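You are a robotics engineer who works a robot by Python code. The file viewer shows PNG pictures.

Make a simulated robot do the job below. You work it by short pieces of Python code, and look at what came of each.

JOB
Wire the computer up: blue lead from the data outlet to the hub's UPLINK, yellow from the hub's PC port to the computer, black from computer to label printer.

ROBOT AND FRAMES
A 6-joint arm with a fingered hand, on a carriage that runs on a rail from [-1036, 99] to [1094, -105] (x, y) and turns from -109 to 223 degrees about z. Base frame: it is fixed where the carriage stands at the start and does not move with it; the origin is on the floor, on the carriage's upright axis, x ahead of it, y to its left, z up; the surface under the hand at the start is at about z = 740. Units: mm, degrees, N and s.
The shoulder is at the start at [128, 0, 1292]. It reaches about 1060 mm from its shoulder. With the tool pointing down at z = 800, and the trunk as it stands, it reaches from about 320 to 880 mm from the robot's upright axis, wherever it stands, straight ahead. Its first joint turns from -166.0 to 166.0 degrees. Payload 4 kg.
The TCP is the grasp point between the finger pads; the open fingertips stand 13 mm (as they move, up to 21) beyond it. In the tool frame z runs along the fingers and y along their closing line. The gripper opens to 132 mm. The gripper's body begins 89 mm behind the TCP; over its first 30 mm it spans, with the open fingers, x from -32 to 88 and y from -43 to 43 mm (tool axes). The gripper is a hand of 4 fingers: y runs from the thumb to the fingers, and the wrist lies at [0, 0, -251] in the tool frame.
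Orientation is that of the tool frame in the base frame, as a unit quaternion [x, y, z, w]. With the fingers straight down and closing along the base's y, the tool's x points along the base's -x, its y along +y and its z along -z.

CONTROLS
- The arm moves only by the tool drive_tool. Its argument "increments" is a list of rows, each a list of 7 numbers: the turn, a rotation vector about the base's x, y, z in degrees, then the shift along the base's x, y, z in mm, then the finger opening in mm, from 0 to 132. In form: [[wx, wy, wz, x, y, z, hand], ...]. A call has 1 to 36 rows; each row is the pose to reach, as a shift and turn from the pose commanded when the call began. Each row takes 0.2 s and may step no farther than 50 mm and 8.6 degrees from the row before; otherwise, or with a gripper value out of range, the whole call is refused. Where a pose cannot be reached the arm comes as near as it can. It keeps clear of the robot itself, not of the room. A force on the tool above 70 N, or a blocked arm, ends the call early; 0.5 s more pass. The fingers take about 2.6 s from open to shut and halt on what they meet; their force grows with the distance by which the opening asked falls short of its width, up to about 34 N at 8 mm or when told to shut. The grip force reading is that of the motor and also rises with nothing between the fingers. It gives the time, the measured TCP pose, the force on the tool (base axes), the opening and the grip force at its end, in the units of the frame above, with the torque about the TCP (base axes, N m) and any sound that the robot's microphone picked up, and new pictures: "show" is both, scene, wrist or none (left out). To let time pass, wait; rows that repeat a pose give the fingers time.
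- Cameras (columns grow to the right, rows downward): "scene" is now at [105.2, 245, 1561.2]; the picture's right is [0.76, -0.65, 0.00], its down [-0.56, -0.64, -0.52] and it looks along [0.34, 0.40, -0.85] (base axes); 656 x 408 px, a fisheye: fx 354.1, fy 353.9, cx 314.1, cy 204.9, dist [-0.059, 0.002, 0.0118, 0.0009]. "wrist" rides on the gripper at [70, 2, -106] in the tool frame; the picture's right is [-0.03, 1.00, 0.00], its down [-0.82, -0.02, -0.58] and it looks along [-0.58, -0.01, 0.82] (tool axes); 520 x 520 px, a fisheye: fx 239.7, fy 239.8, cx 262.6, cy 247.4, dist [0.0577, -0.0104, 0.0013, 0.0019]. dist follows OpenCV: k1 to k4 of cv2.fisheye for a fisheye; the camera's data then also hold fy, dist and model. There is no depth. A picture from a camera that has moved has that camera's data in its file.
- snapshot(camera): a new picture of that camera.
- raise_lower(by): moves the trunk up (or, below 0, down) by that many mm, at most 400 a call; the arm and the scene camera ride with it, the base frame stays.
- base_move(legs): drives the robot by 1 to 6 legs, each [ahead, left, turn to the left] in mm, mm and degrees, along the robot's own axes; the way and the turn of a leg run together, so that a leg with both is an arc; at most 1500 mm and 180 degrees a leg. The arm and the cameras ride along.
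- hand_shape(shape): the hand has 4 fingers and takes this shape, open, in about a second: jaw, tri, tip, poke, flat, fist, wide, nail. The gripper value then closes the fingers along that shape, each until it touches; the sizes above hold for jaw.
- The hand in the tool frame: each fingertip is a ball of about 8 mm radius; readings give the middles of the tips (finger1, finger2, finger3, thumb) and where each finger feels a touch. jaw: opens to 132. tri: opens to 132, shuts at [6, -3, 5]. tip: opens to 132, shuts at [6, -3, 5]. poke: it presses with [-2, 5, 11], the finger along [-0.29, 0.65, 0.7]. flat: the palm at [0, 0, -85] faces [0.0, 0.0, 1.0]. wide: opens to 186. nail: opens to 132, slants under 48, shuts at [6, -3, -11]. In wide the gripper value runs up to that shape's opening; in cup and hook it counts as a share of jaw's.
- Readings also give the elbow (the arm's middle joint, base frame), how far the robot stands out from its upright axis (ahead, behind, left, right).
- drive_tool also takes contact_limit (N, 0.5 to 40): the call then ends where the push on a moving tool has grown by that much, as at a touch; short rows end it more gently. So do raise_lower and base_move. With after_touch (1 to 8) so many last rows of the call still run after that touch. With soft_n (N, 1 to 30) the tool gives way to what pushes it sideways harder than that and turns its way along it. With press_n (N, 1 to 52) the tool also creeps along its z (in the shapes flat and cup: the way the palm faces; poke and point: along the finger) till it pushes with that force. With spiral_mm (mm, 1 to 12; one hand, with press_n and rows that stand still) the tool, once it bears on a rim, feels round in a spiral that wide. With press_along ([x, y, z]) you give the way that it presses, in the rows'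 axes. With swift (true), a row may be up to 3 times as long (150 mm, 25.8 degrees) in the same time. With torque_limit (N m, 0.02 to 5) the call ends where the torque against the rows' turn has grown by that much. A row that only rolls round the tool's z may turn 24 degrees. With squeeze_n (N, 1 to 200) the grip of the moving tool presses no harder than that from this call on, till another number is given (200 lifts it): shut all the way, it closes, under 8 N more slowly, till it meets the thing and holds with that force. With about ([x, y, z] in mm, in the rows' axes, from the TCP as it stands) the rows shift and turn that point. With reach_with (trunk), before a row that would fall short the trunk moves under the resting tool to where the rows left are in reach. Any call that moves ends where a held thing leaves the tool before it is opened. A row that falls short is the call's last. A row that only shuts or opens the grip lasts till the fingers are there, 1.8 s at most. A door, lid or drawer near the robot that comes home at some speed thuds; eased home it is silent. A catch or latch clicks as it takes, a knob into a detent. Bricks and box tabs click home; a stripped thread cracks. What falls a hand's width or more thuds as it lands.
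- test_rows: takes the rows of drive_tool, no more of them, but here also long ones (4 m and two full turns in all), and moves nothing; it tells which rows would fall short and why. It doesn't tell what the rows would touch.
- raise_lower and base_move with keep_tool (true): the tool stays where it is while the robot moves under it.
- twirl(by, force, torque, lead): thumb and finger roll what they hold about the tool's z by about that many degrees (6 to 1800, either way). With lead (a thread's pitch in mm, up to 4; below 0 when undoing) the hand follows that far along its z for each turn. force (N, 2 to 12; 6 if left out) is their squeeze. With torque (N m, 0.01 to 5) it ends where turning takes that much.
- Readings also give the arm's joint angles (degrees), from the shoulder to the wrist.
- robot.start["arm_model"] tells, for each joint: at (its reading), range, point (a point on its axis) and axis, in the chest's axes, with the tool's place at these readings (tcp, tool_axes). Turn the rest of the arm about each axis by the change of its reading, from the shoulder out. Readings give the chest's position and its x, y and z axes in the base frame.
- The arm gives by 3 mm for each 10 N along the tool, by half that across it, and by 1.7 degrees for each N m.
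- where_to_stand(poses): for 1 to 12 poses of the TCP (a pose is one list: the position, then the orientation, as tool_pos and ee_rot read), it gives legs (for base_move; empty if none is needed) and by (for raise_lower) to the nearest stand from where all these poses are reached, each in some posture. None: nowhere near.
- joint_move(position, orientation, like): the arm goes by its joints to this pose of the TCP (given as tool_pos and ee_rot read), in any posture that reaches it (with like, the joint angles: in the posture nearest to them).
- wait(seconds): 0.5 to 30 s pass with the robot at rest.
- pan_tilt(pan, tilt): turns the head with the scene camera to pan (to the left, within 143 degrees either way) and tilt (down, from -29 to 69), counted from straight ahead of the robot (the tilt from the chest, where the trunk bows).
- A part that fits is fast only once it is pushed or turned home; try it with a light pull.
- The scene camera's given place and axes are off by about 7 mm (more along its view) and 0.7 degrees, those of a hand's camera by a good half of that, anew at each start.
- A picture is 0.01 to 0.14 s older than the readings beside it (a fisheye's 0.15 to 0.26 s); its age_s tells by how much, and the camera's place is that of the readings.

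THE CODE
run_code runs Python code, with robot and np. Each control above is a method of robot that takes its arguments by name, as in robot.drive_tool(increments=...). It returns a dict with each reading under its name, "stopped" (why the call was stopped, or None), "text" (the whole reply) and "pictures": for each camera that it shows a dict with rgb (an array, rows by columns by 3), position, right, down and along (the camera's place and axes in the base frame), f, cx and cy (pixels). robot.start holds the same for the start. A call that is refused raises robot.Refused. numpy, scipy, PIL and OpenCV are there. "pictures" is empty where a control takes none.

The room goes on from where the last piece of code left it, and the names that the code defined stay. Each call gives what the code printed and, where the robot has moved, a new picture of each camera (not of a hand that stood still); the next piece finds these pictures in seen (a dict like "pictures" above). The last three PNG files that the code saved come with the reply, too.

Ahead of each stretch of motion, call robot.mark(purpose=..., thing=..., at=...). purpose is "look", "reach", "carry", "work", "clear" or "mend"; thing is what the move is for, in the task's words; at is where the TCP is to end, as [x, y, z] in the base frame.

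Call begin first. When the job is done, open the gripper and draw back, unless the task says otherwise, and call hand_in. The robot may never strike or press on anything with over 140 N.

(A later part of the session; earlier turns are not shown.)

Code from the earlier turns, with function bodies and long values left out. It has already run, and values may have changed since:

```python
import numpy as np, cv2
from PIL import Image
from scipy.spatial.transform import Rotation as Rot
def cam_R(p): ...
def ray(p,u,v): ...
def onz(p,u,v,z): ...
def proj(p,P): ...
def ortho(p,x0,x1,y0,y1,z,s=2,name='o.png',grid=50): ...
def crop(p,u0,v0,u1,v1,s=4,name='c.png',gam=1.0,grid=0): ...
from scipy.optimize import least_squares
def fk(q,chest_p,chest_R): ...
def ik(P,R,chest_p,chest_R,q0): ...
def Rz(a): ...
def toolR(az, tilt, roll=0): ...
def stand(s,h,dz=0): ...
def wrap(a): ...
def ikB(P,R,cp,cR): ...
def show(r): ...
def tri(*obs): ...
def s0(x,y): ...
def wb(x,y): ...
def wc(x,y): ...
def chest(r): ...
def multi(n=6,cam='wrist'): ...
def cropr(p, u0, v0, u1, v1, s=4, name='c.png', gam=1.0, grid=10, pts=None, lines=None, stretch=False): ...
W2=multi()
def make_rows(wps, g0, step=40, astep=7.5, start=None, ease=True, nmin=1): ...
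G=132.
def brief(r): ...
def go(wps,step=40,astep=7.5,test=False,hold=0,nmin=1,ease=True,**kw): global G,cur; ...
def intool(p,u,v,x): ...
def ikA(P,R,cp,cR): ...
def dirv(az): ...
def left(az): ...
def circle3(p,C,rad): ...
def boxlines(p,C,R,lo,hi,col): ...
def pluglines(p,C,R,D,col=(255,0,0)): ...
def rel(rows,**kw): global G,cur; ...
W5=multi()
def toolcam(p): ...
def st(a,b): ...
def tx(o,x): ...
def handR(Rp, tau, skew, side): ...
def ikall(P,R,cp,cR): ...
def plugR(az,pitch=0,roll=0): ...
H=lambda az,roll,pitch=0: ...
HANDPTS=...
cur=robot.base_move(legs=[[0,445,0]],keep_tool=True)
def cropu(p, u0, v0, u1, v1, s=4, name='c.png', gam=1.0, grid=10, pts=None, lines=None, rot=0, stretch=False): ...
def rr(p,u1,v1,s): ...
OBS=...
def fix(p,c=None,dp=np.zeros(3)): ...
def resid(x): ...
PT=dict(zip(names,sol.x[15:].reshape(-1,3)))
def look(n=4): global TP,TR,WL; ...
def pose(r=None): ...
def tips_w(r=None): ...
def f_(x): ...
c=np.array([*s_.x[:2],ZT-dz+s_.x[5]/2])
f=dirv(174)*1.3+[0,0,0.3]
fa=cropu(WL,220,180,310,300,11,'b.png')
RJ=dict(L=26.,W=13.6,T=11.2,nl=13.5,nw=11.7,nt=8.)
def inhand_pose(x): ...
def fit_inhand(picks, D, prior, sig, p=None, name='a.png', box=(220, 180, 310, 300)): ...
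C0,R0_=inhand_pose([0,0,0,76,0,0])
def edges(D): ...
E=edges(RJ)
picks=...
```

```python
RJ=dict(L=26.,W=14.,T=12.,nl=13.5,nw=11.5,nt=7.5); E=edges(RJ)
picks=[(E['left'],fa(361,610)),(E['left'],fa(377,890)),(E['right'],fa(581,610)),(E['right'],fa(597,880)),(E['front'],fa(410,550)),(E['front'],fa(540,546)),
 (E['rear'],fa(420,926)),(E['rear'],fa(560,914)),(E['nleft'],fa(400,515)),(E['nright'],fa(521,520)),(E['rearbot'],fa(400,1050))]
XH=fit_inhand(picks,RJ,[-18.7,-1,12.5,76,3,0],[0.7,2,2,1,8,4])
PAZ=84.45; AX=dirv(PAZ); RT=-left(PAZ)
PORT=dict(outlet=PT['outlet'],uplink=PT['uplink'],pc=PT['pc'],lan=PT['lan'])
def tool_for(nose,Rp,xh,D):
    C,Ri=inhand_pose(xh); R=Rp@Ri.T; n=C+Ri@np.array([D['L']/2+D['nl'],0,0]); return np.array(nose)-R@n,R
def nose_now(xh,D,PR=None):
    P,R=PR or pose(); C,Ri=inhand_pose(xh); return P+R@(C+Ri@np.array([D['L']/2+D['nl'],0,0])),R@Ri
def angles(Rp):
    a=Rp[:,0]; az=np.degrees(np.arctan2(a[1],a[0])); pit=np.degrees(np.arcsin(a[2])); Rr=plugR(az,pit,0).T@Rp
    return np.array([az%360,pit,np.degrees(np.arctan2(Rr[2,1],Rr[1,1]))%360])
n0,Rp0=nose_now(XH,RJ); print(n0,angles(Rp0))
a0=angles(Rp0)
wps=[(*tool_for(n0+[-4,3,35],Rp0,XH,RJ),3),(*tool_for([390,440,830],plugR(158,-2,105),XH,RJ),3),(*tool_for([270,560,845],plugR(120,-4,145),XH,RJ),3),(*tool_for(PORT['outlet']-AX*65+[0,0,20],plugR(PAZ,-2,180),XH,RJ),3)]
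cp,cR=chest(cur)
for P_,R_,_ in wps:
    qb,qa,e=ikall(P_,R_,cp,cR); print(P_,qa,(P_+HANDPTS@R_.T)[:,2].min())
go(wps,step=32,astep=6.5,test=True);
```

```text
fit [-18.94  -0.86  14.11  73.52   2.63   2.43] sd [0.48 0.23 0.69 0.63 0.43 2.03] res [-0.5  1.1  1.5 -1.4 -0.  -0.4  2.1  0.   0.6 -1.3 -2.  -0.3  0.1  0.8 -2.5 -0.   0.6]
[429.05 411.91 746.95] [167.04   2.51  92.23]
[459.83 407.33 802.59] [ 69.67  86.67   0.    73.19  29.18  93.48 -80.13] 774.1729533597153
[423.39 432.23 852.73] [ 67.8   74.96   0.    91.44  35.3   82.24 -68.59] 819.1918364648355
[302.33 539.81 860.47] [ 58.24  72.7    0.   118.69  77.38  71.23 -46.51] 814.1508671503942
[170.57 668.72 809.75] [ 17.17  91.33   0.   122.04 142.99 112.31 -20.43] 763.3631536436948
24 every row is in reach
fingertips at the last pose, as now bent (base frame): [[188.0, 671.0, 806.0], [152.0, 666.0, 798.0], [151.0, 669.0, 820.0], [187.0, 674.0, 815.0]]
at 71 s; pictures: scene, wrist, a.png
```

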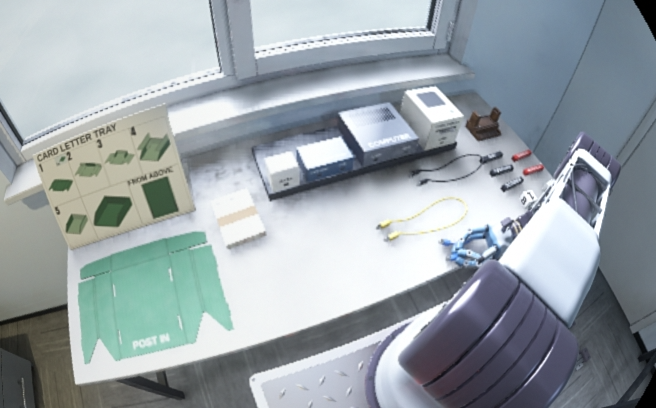

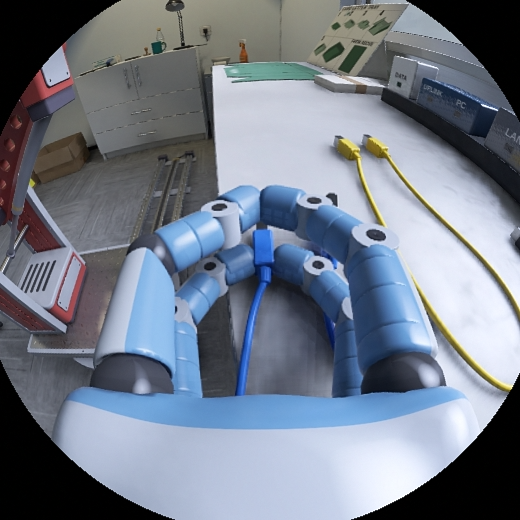

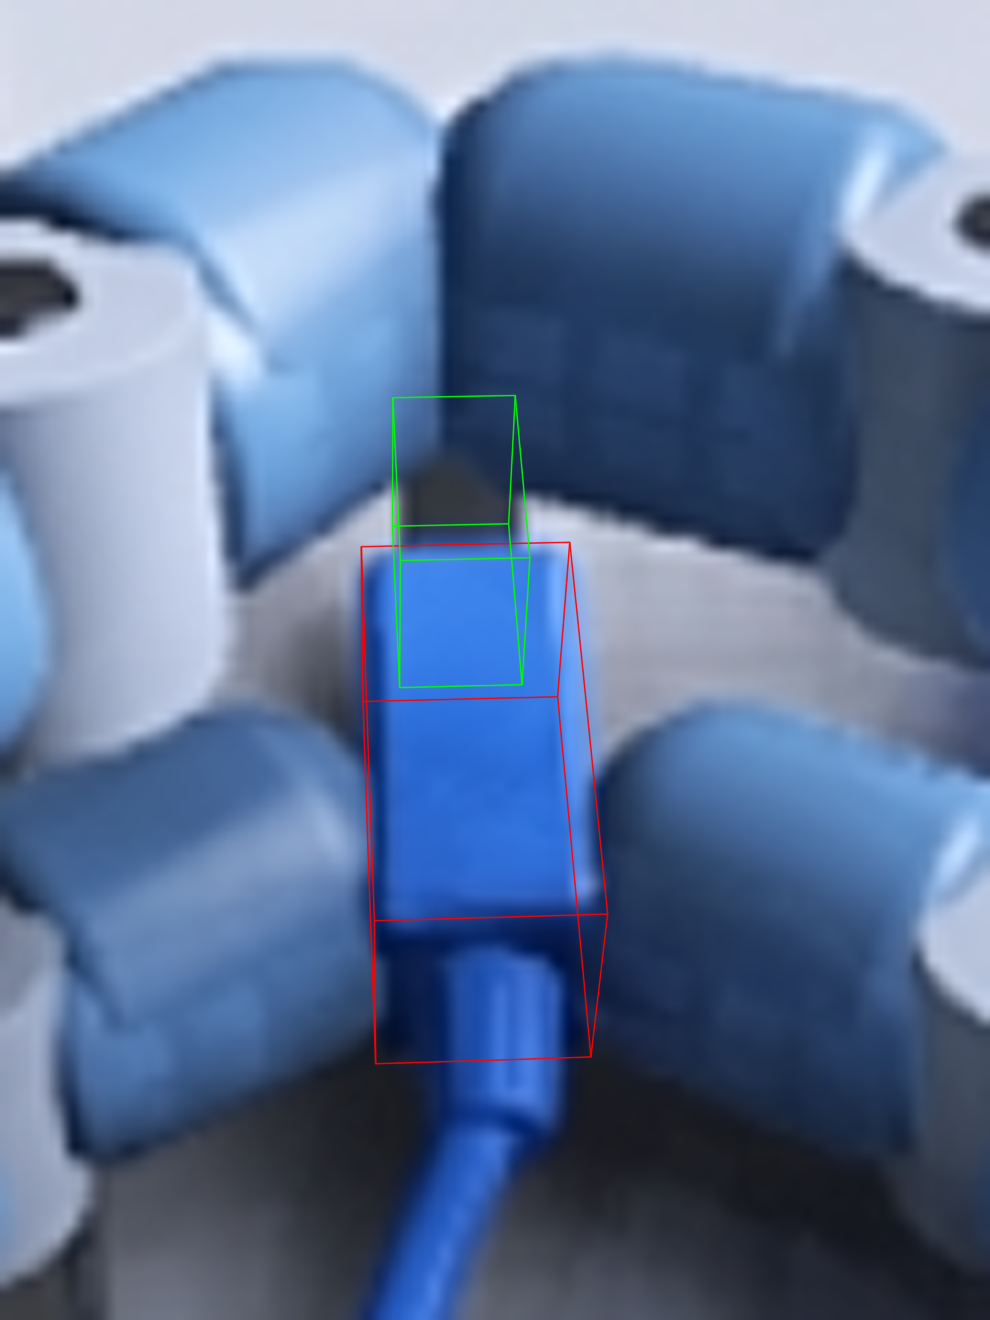

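```python
XH=fit_inhand(picks,RJ,[-17.7,-1,13,76,3,0],[0.1,2,2,0.1,8,0.3])
n0,Rp0=nose_now(XH,RJ); print(n0,angles(Rp0))
wps=[(*tool_for(n0+[-4,3,35],Rp0,XH,RJ),3),(*tool_for([390,440,830],plugR(158,-2,105),XH,RJ),3),(*tool_for([270,560,845],plugR(120,-4,145),XH,RJ),3),(*tool_for(PORT['outlet']-AX*62+[0,0,18],plugR(PAZ,-4,180),XH,RJ),3)]
robot.mark(purpose='carry',thing='blue lead, first plug to the data outlet',at=wps[-1][0].tolist())
go(wps,step=32,astep=6.5,hold=1)
look(); fa=cropu(WL,220,180,310,300,11,'b.png'); fb=cropu(WL,200,110,340,210,9,'c.png',rot=3)
```

```text
fit [-17.72  -0.62  12.17  75.94   2.39   0.1 ] sd [0.1  0.09 0.2  0.1  0.41 0.3 ] res [-0.1  2.   1.1 -1.8 -1.  -0.5  3.3  1.9  0.5 -1.7 -4.  -0.2  0.2 -0.4 -0.6 -0.1  0.3]
[430.65 411.83 747.44] [166.79  -0.01  90.01]
stopped: None | time: 78.6 | tool_pos: [168.1, 672.4, 810.3] | ee_rot: [0.744, 0.045, -0.058, -0.664] | wrist_force: [-0.3, 0.5, -1.1] | wrist_torque: [-0.01, -0.02, 0.0] | finger_gap: 10.0 | finger_force: 28.5 | joint angles: [14.2, 90.9, 0.0, 123.0, 148.8, 113.2, -15.4]
  * touch [None, [-17.6, 5.2, 3.2], [-17.9, -6.9, 4.1], None]
  * joints allow a turn about the tool's z of [180.0, -150.0]
  tips [[18.6, 3.3, 0.2], [-17.4, 10.2, 4.0], [-18.0, -12.3, 3.5], [18.3, -6.2, 2.4]]
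at 79 s; pictures: scene, wrist, a.png, b.png, c.png
```

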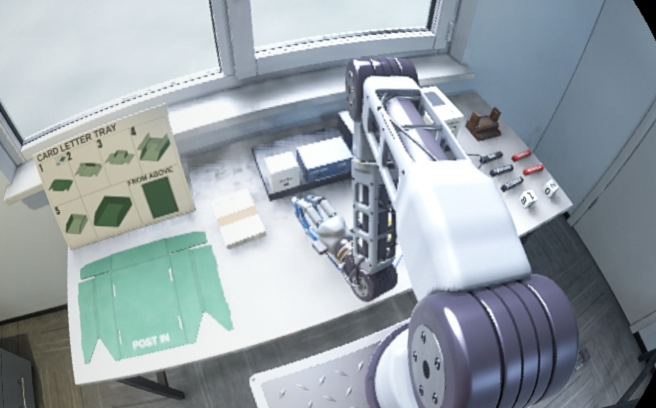

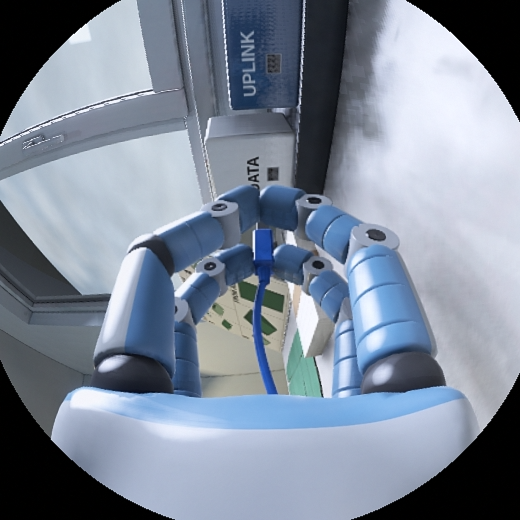

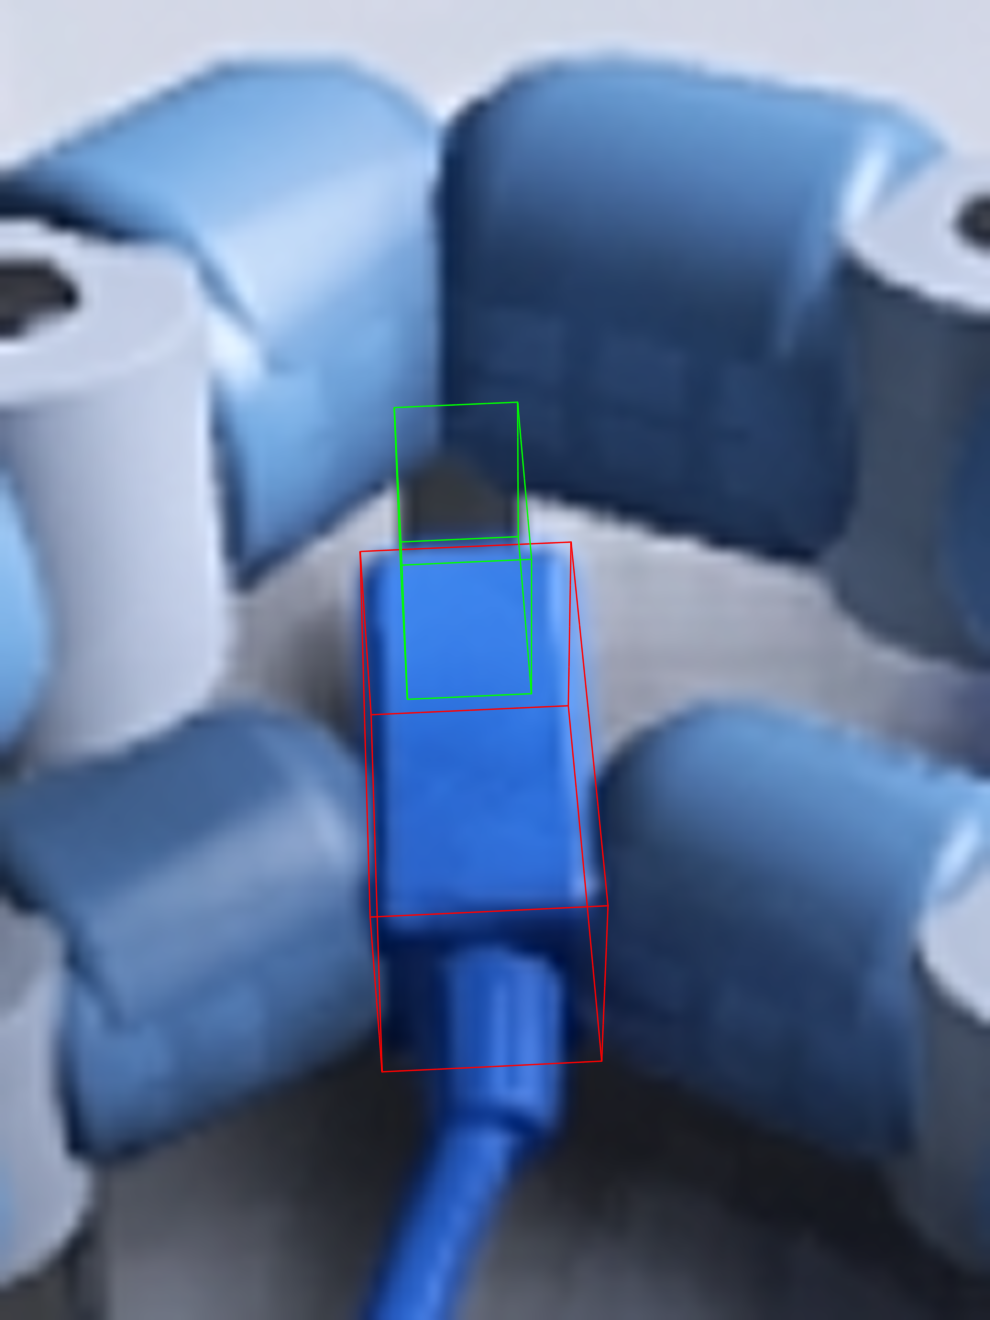

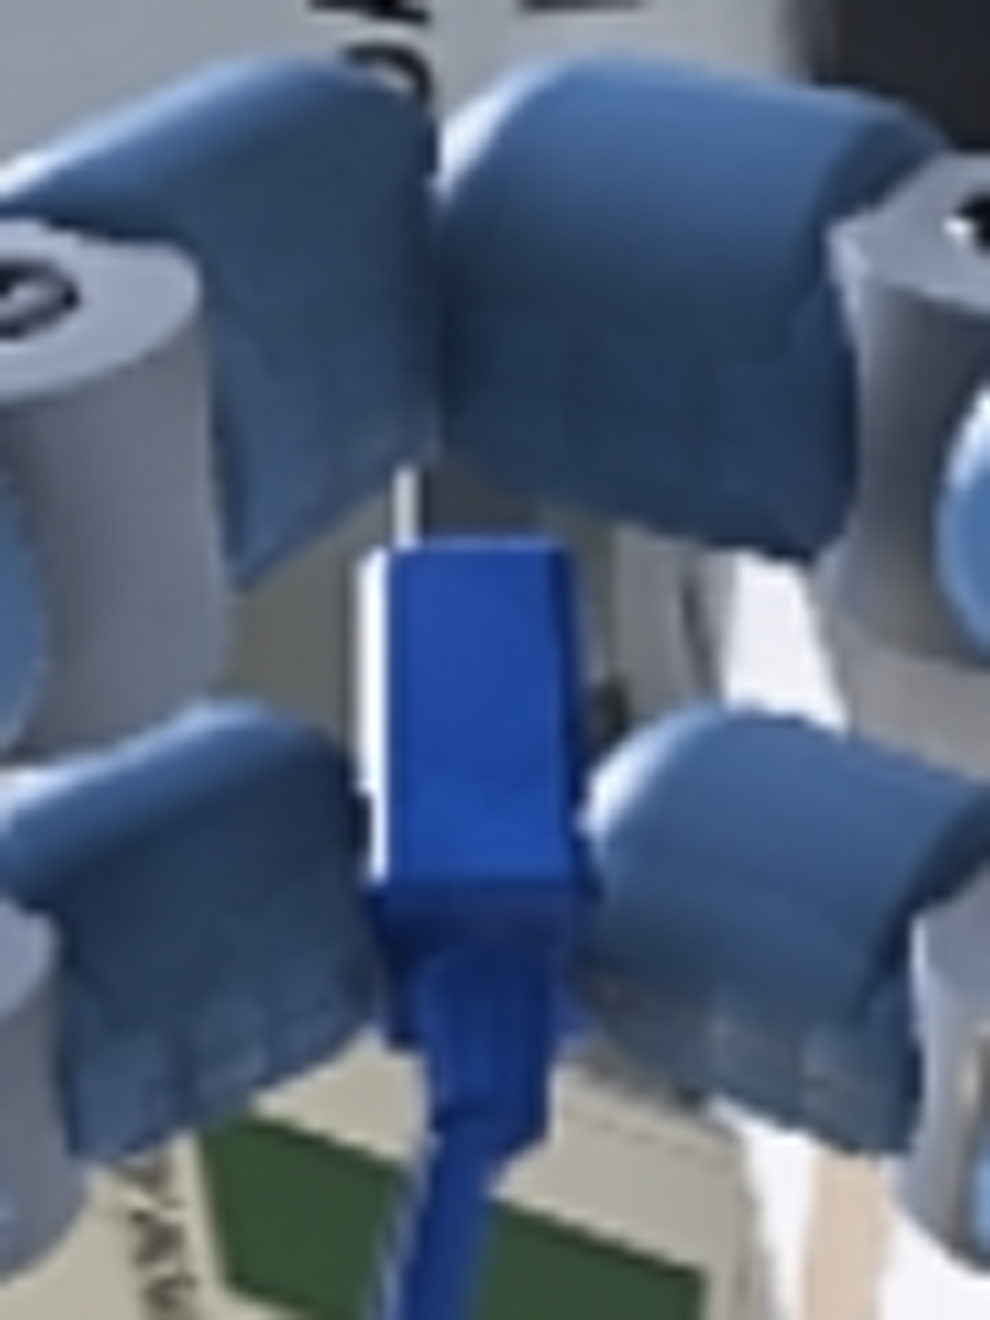

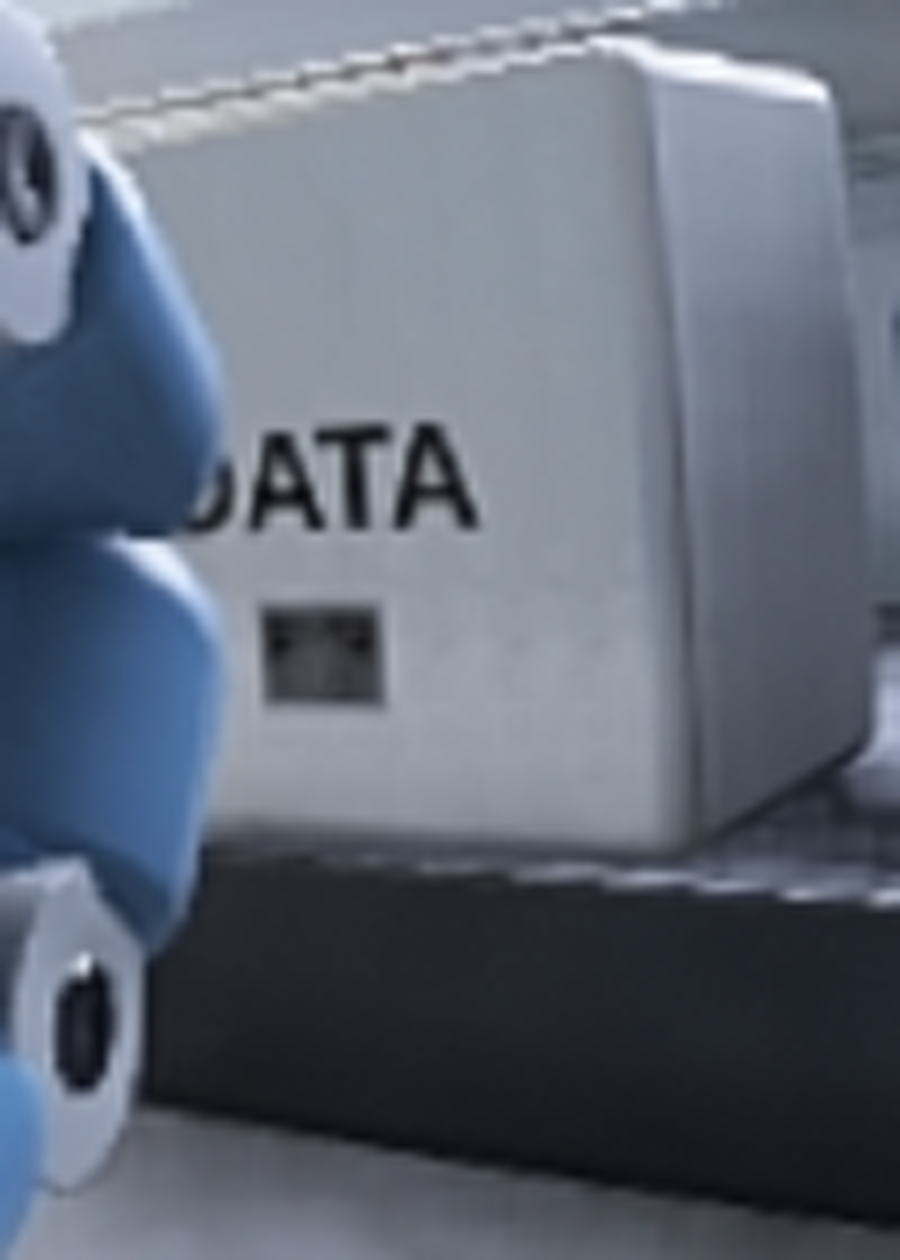

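```python
def onplane(p,u,v,Q,n):
    d=ray(p,u,v); o=p['position']; return o+d*((Q-o)@n)/(d@n)
W7=WL; f7=fb
cs=np.array([onplane(*fb(*xy),PORT['outlet'],AX) for xy in ((261,604),(382,603),(264,706),(385,708))])
print(cs,cs.mean(0),'w',(cs[1]+cs[3]-cs[0]-cs[2])@RT/2,'h',(cs[0]+cs[1]-cs[2]-cs[3])[2]/2)
o7=fb(323,655)
print(tri(o7,*[(fix(p),u,v) for p,u,v in OBS['outlet']]))
f7u=cropu(WL,245,35,305,95,12,'c.png',rot=3,gam=0.8)
picks2=[(E['left'],fa(359,610)),(E['left'],fa(367,860)),(E['right'],fa(577,610)),(E['right'],fa(590,870)),(E['front'],fa(410,542)),(E['front'],fa(540,540)),
 (E['nleft'],fa(396,515)),(E['rearbot'],fa(400,1050))]
X2=fit_inhand(picks2,RJ,[-17.7,-1,12.2,76,2,0],[0.3,2,0.6,1,8,2])
print(TP,cur['tool_pos'],wps[-1][0])
```

```text
[[152.1  770.6  794.84]
 [165.92 769.25 794.87]
 [151.57 770.65 784.57]
 [165.48 769.3  784.73]] [158.77 769.95 789.75] w 13.929762798264127 h 10.207848488409411
(array([158.44, 769.85, 788.67]), [[1.3, 0.4], [-0.3, 0.8], [-0.4, -0.3], [0.3, -0.2]])
fit [-17.54  -0.96  12.92  75.82   1.59   0.9 ] sd [0.24 0.2  0.36 0.93 0.49 1.65] res [-0.1  1.5  0.6 -1.5 -0.2  0.1 -0.5 -0.5  0.5  0.   1.2 -0.2 -0.1  0.4]
[169.58 673.37 809.09] [168.1, 672.4, 810.3] [168.9  672.56 808.2 ]
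at 79 s; pictures: c.png, a.png
```

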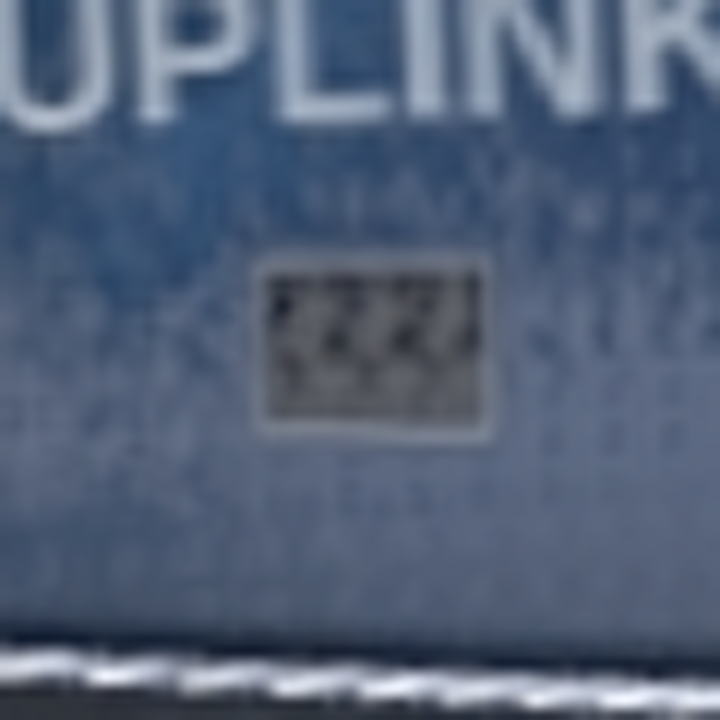

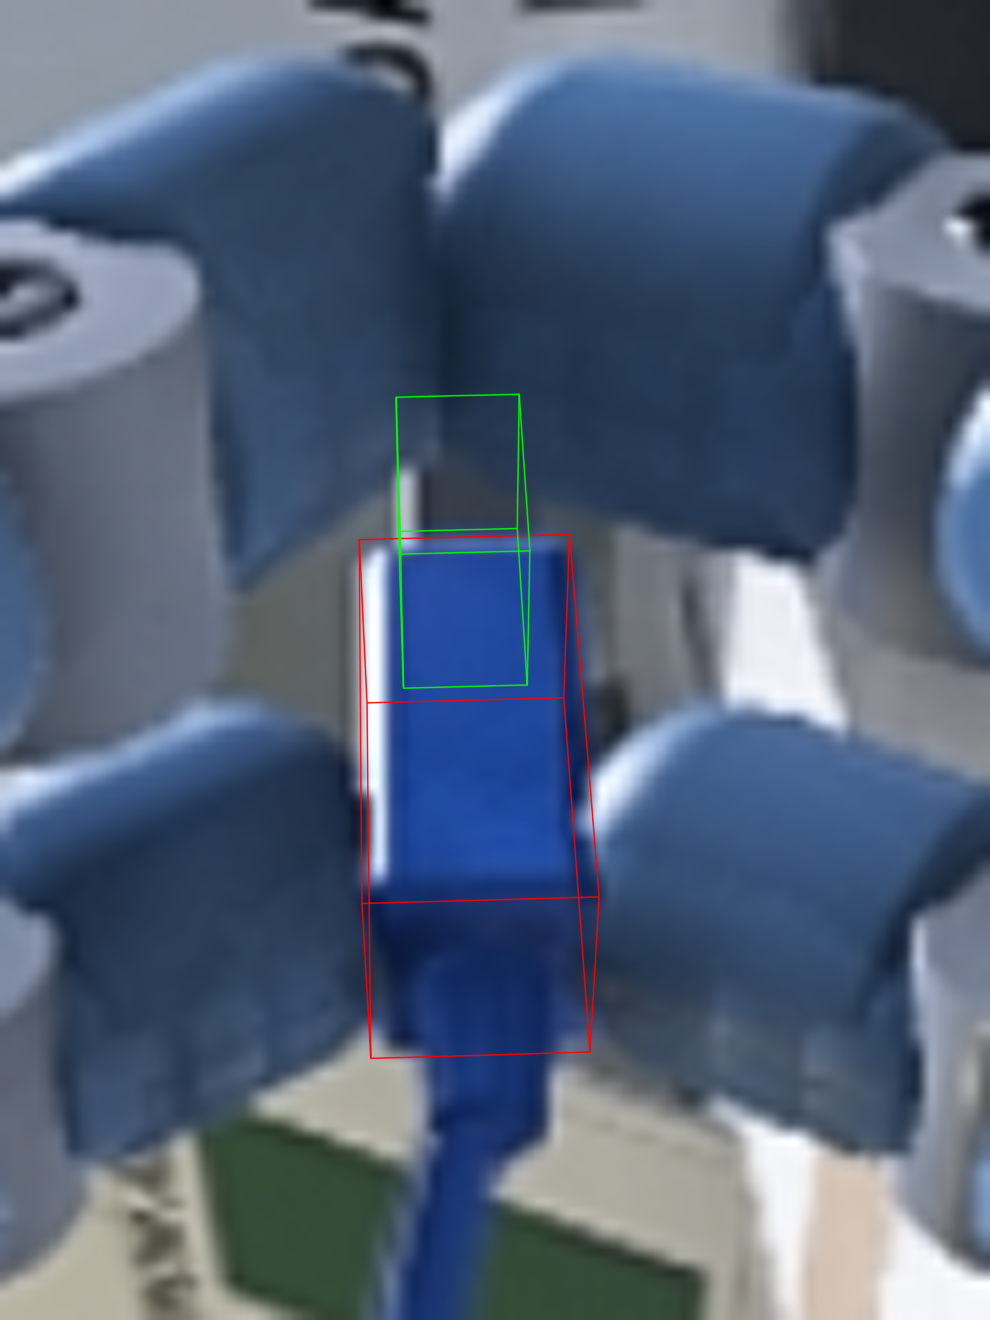

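```python
XH=np.array([-17.6,-0.9,12.7,76,1.5,0.5])
port=np.array([158.5,770.4,789.7]); Rp=plugR(PAZ,-3.5,180)
wps=[(*tool_for(port-AX*25+[0,0,4],Rp,XH,RJ),3),(*tool_for(port-AX*5+[0,0,0.3],Rp,XH,RJ),3)]
robot.mark(purpose='carry',thing='blue lead, first plug to the data outlet',at=wps[-1][0].tolist())
go(wps,step=12,hold=2)
look(); print(TP,wps[-1][0]); 
def portlines(p,c,w=13.9,h=10.2):
    V=[c+RT*a*w/2+np.array([0,0,b*h/2]) for a,b in ((-1,-1),(1,-1),(1,1),(-1,1),(-1,-1))]; return [(proj(p,np.array(V)),(255,0,255))]
fa=cropu(WL,215,150,345,300,8,'b.png',rot=3,lines=portlines(WL,port))
S=multi(3,'scene'); crop(S,250,140,410,310,6,'c.png',gam=1.3);
```

```text
stopped: None | time: 81.4 | tool_pos: [174.8, 728.4, 789.3] | ee_rot: [0.736, 0.051, -0.055, -0.673] | wrist_force: [0.3, -0.4, 0.4] | wrist_torque: [0.0, -0.01, -0.01] | finger_gap: 10.0 | finger_force: 29.2 | joint angles: [11.7, 91.1, 0.0, 113.8, 152.6, 107.3, -10.5]
  * mean force [0.31, 0.19, -0.58]
  * touch [None, [-18.5, 5.5, 2.5], [-17.8, -6.7, 4.0], None]
  * joints allow a turn about the tool's z of [180.0, -160.0]
  tips [[18.6, 3.3, 0.2], [-17.4, 10.2, 4.0], [-18.0, -12.3, 3.5], [18.3, -6.2, 2.4]]
[174.14 727.45 789.94] [174.74 729.09 791.6 ]
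at 83 s; pictures: scene, wrist, b.png, c.png
```

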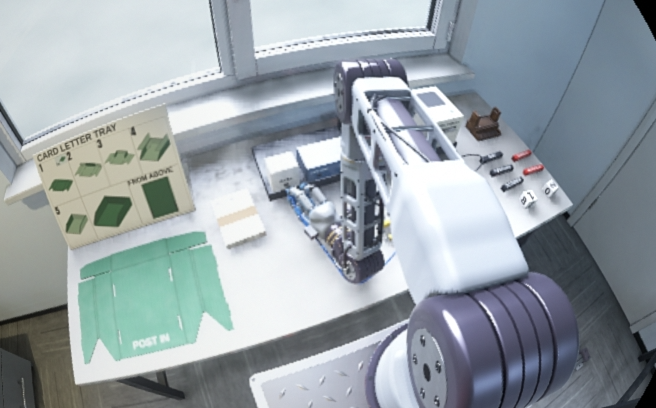

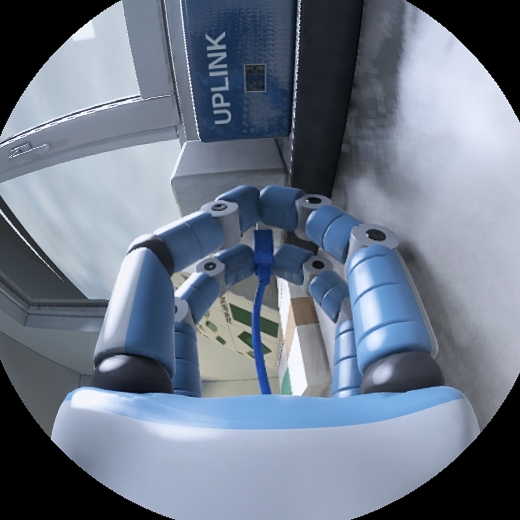

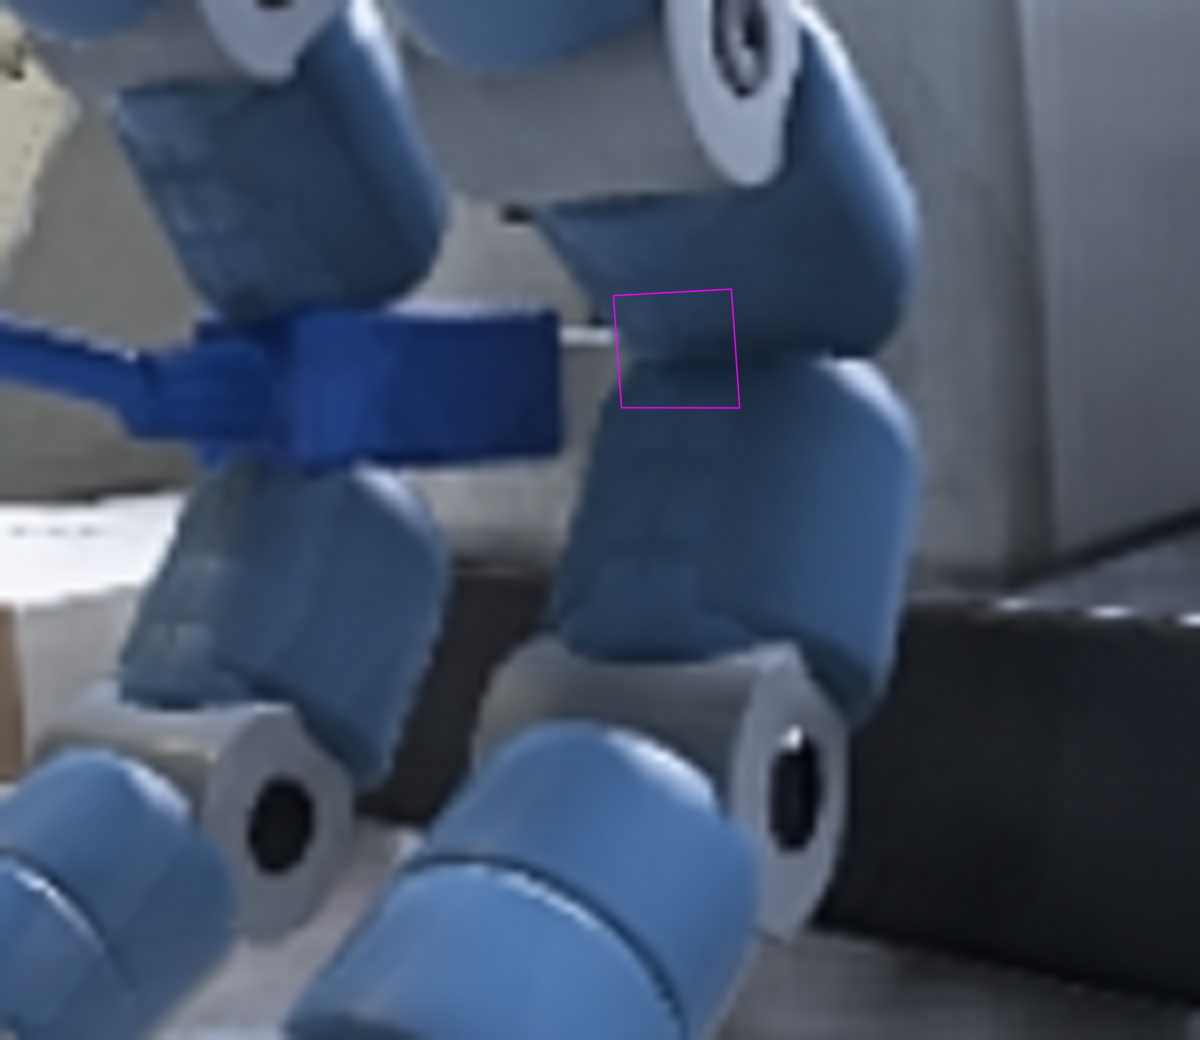

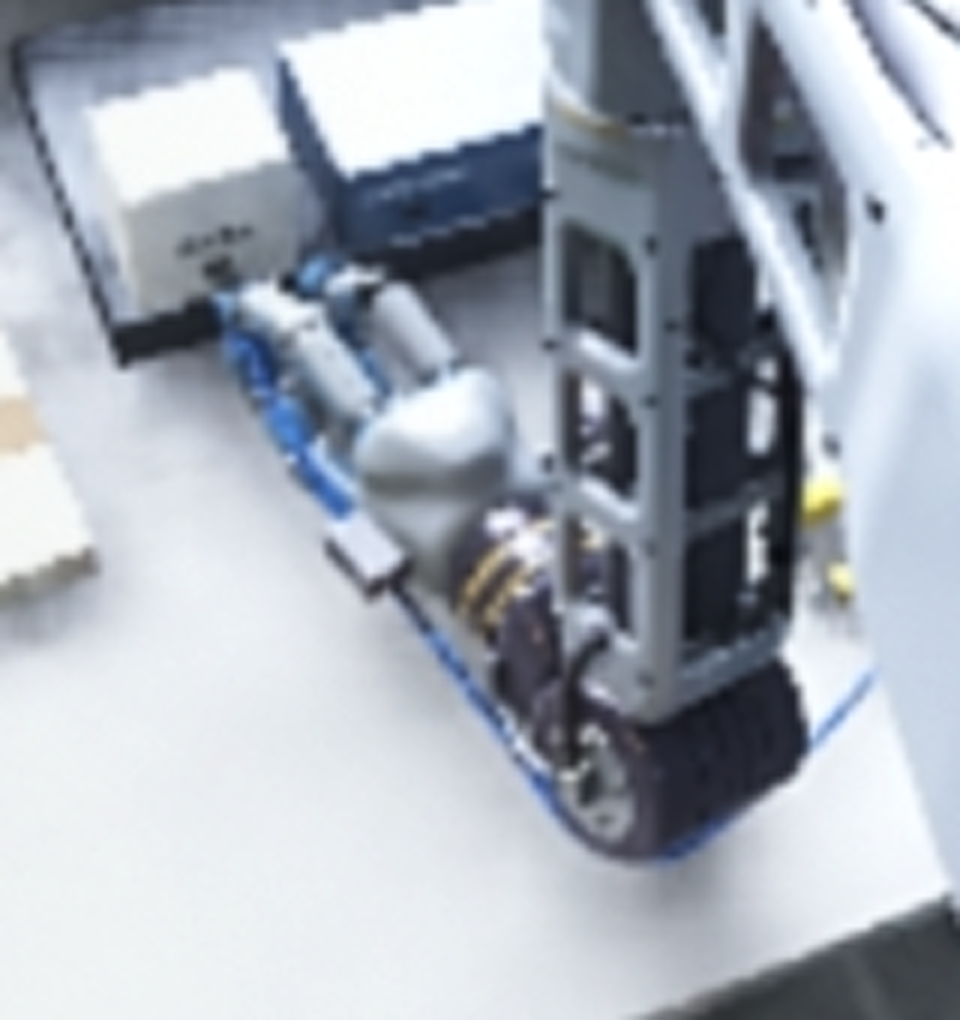

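```python
W8=WL
def rectify(p,c,w=40,h=30,s=10,name=None,gam=1.0):
    a=np.arange(-w/2,w/2,1/s)+.5/s; b=np.arange(h/2,-h/2,-1/s)-.5/s; A,B=np.meshgrid(a,b)
    uv=proj(p,c+A[...,None]*RT+B[...,None]*np.array([0,0,1.])).astype(np.float32)
    im=cv2.remap(p['rgb'],uv[...,0],uv[...,1],cv2.INTER_CUBIC); im=(255*(im/255.)**gam).astype(np.uint8)
    if name: Image.fromarray(im).save(name)
    return im
def mark_c(im,s=10,w=13.9,h=10.2):
    im=im.copy(); H_,W_=im.shape[:2]; cv2.rectangle(im,(int(W_/2-w*s/2),int(H_/2-h*s/2)),(int(W_/2+w*s/2),int(H_/2+h*s/2)),(255,0,255),1); return im
def shift(a,b,s=10):
    ga,gb=[cv2.cvtColor(x,cv2.COLOR_RGB2GRAY).astype(np.float32) for x in (a,b)]
    hp=lambda g:cv2.GaussianBlur(g,(0,0),3)-cv2.GaussianBlur(g,(0,0),25)
    m=5*s; r=cv2.matchTemplate(hp(gb),hp(ga)[m:-m,m:-m],cv2.TM_CCOEFF_NORMED); _,sc,_,loc=cv2.minMaxLoc(r)
    return (loc[0]-m)/s,-(loc[1]-m)/s,round(sc,2)
ims=[rectify(p,PORT['uplink']+[0,0,6],60,44) for p in (fix(W2),W7,W8)]
print(shift(ims[0],ims[1]),shift(ims[1],ims[2]))
ims=[mark_c(rectify(p,PORT['uplink'],44,44)) for p in (fix(W2),W7,W8)]
Image.fromarray(np.hstack(ims)).save('a.png')
n,Rn=nose_now(XH,RJ); print(n,angles(Rn),(n-port)@RT,(n-port)@AX,(n-port)[2])
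```

```text
(0.6, 1.4, 0.88) (-1.5, 0.4, 0.91)
[157.33 763.74 788.19] [ 84.59  -3.72 179.95] -0.5215626010843253 -6.745459267916583 -1.5065923475821137
at 85 s; pictures: a.png
```

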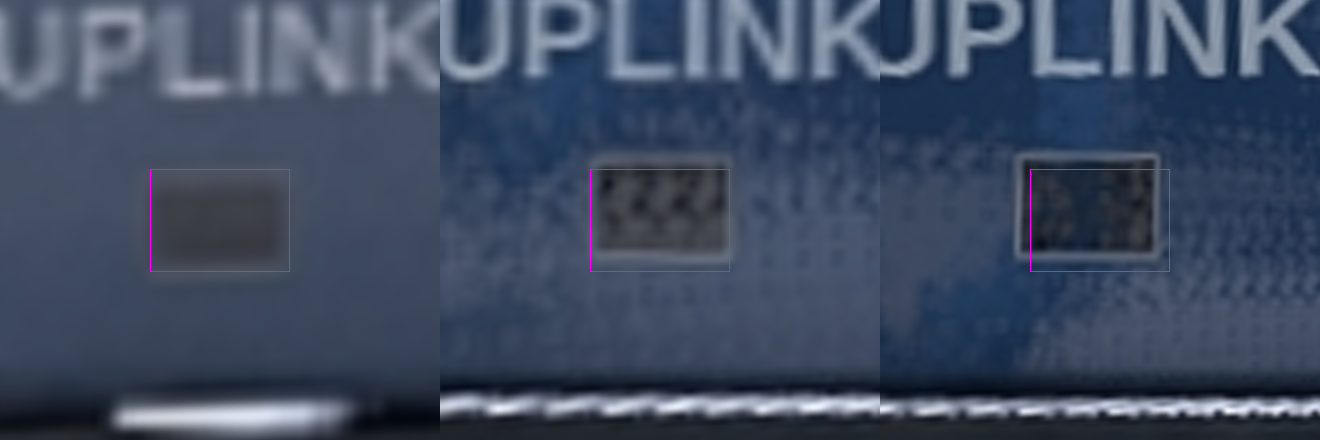

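```python
robot.mark(purpose='work',thing='blue plug into the data outlet',at=(TP+AX*20).tolist())
c_=-0.7*RT+[0,0,2.1]
rows=[[0,0,0,*(c_*0.7+AX*1),G],[0,0,0,*(c_+AX*2.5),G]]+[[0,0,0,*(c_+AX*(2.5+1.3*i)-[0,0,0.04*i]),G] for i in range(1,16)]
rel(rows,contact_limit=4)
look(); W9=WL; n,Rn=nose_now(XH,RJ); print(n,angles(Rn),(n-port)@RT,(n-port)@AX,(n-port)[2])
print(shift(rectify(W7,PORT['uplink']+[0,0,6],60,44),rectify(W9,PORT['uplink']+[0,0,6],60,44)))
fa=cropu(WL,215,150,345,300,8,'b.png',rot=3,gam=0.8)
```

```text
stopped: stopped in row 11: the force on the tool changed by as much as was asked; the commanded pose now lies on the row's line, as far along as the tool got | time: 88.0 | tool_pos: [173.3, 736.9, 791.6] | ee_rot: [0.736, 0.051, -0.055, -0.673] | wrist_force: [-1.2, -1.3, -0.2] | wrist_torque: [-0.01, 0.01, 0.04] | finger_gap: 10.0 | finger_force: 29.1 | joint angles: [11.2, 90.5, 0.0, 113.2, 153.4, 106.2, -9.7]
  * touch [None, [-18.2, 3.8, 2.6], [-18.5, -7.7, 4.5], None]
  * joints allow a turn about the tool's z of [180.0, -160.0]
  * stopped in row 11 the force on the tool changed by as much as was asked; the commanded pose now lies on the row's line, as far along as the tool got
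  tips [[18.6, 3.3, 0.2], [-17.4, 10.2, 4.0], [-18.0, -12.3, 3.5], [18.3, -6.2, 2.4]]
[158.16 773.38 790.71] [ 84.58  -3.61 180.  ] -0.6288980657839119 2.9324564634055093 1.0082655098844953
(-0.2, 0.8, 0.92)
at 89 s; pictures: scene, wrist, b.png
```

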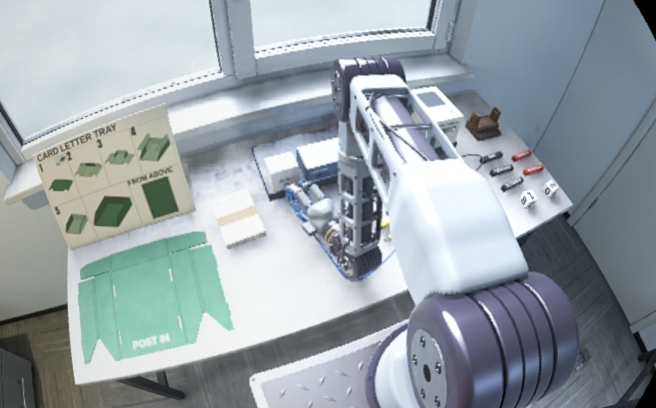

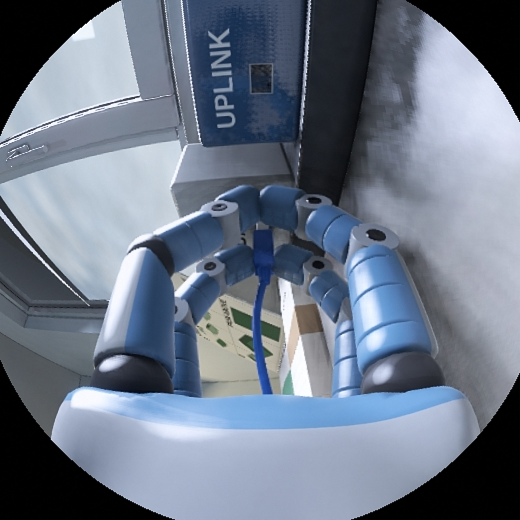

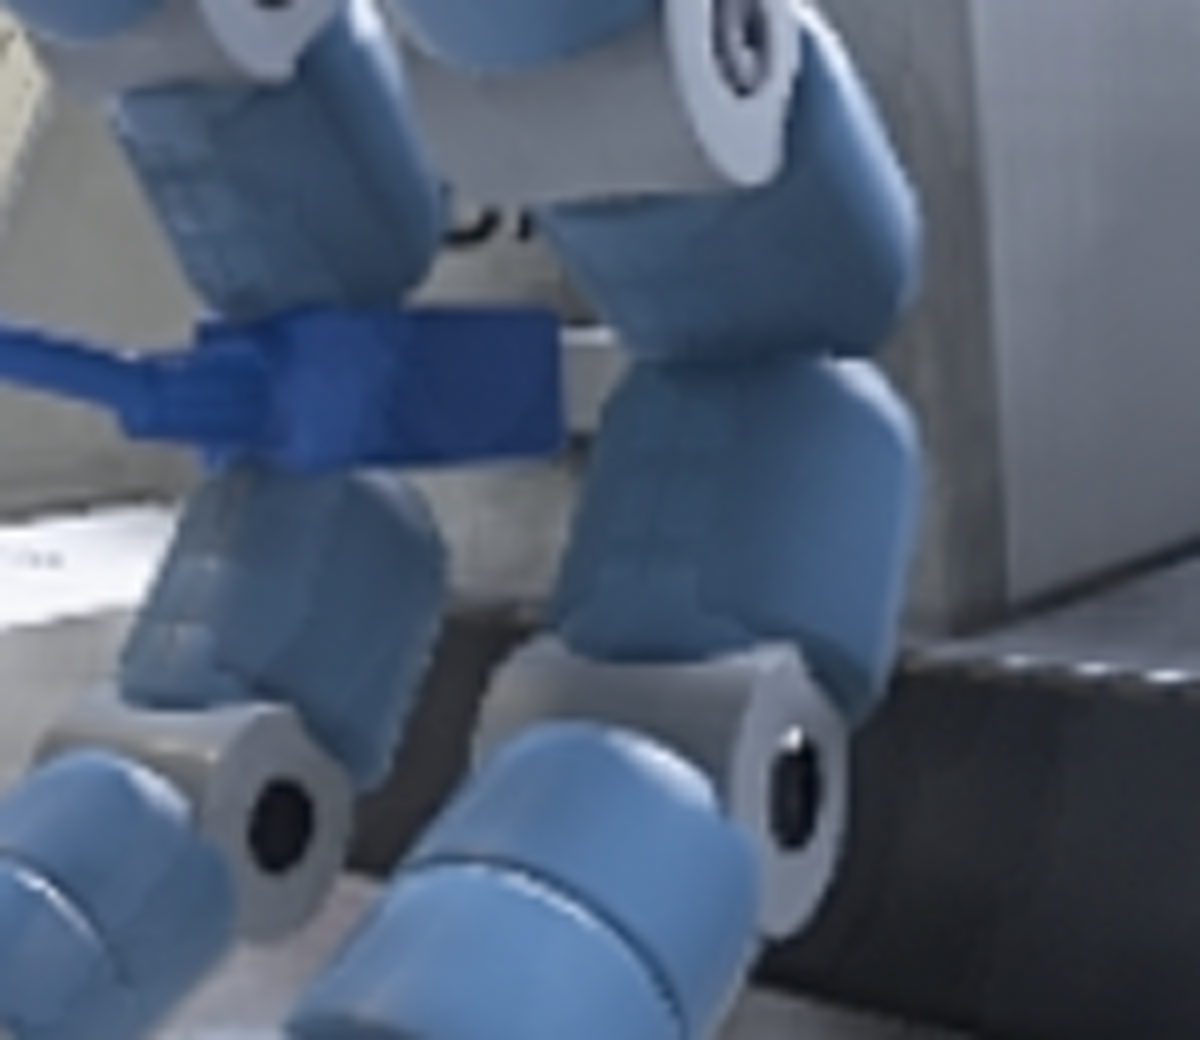

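```python
rel([[0,0,0,0,0,0,G]]*4,press_n=13,press_along=AX.tolist(),spiral_mm=2.5)
print(cur['text'][-600:])
look(); n,Rn=nose_now(XH,RJ); print(n,angles(Rn),(n-port)@RT,(n-port)@AX,(n-port)[2])
fa=cropu(WL,215,150,345,300,8,'b.png',rot=3,gam=0.8)
```

```text
stopped: stopped in row 4: it sank and bears again, or is held from two sides; the commanded pose is now the measured one | time: 97.7 | tool_pos: [176.5, 745.2, 790.5] | ee_rot: [0.717, 0.1, -0.105, -0.681] | wrist_force: [0.2, -2.4, -1.0] | wrist_torque: [0.01, 0.02, 0.05] | finger_gap: 9.9 | finger_force: 28.9 | joint angles: [16.6, 90.9, 0.0, 108.5, 139.9, 102.0, -11.5]
  * mean force [-0.52, -7.59, -0.31]
  * touch [None, [-17.7, 6.2, 3.7], [-17.7, -7.0, 4.3], None]
  * joints allow a turn about the tool's z of [180.0, -160.0]
  * the tool went since the first touch [2.8, 6.3, -1.0]
  * stopped in row 4 it sank and bears again, or is held from two sides; the commanded pose is now the measured one
  tips [[18.6, 3.3, 0.2], [-17.4, 10.2, 4.0], [-18.0, -12.3, 3.5], [18.3, -6.2, 2.4]]
 4.3], -]
joint angles: [16.6, 90.9, 0.0, 108.5, 139.9, 102.0, -11.5]
elbow: [280.1, 585.5, 1169.6]
joints allow a turn about the tool's z of: [180.0, -160.0]
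the tool went since the first touch: [2.8, 6.3, -1.0]
trunk travel left (down, up): [-532.0, 96.0]
robot x, y, heading: [98.0, -10.3, 84.2]
stands out: [781.0, 300.0, 1372.0, 1237.0]
chest position: [120.8, 193.3, 1218.1]
chest axes: [[0.1016, 0.9948, 0.0], [-0.9948, 0.1016, 0.0], [0.0, 0.0, 1.0]]
head pan, tilt: [-19.9, 54.0]
stopped in row 4: it sank and bears again, or is held from two sides; the commanded pose is now the measured one
[155.54 777.76 790.98] [ 92.61  -1.59 180.66] -3.655403192914693 7.0413451699608345 1.2838122374522527
at 99 s; pictures: scene, wrist, b.png
```

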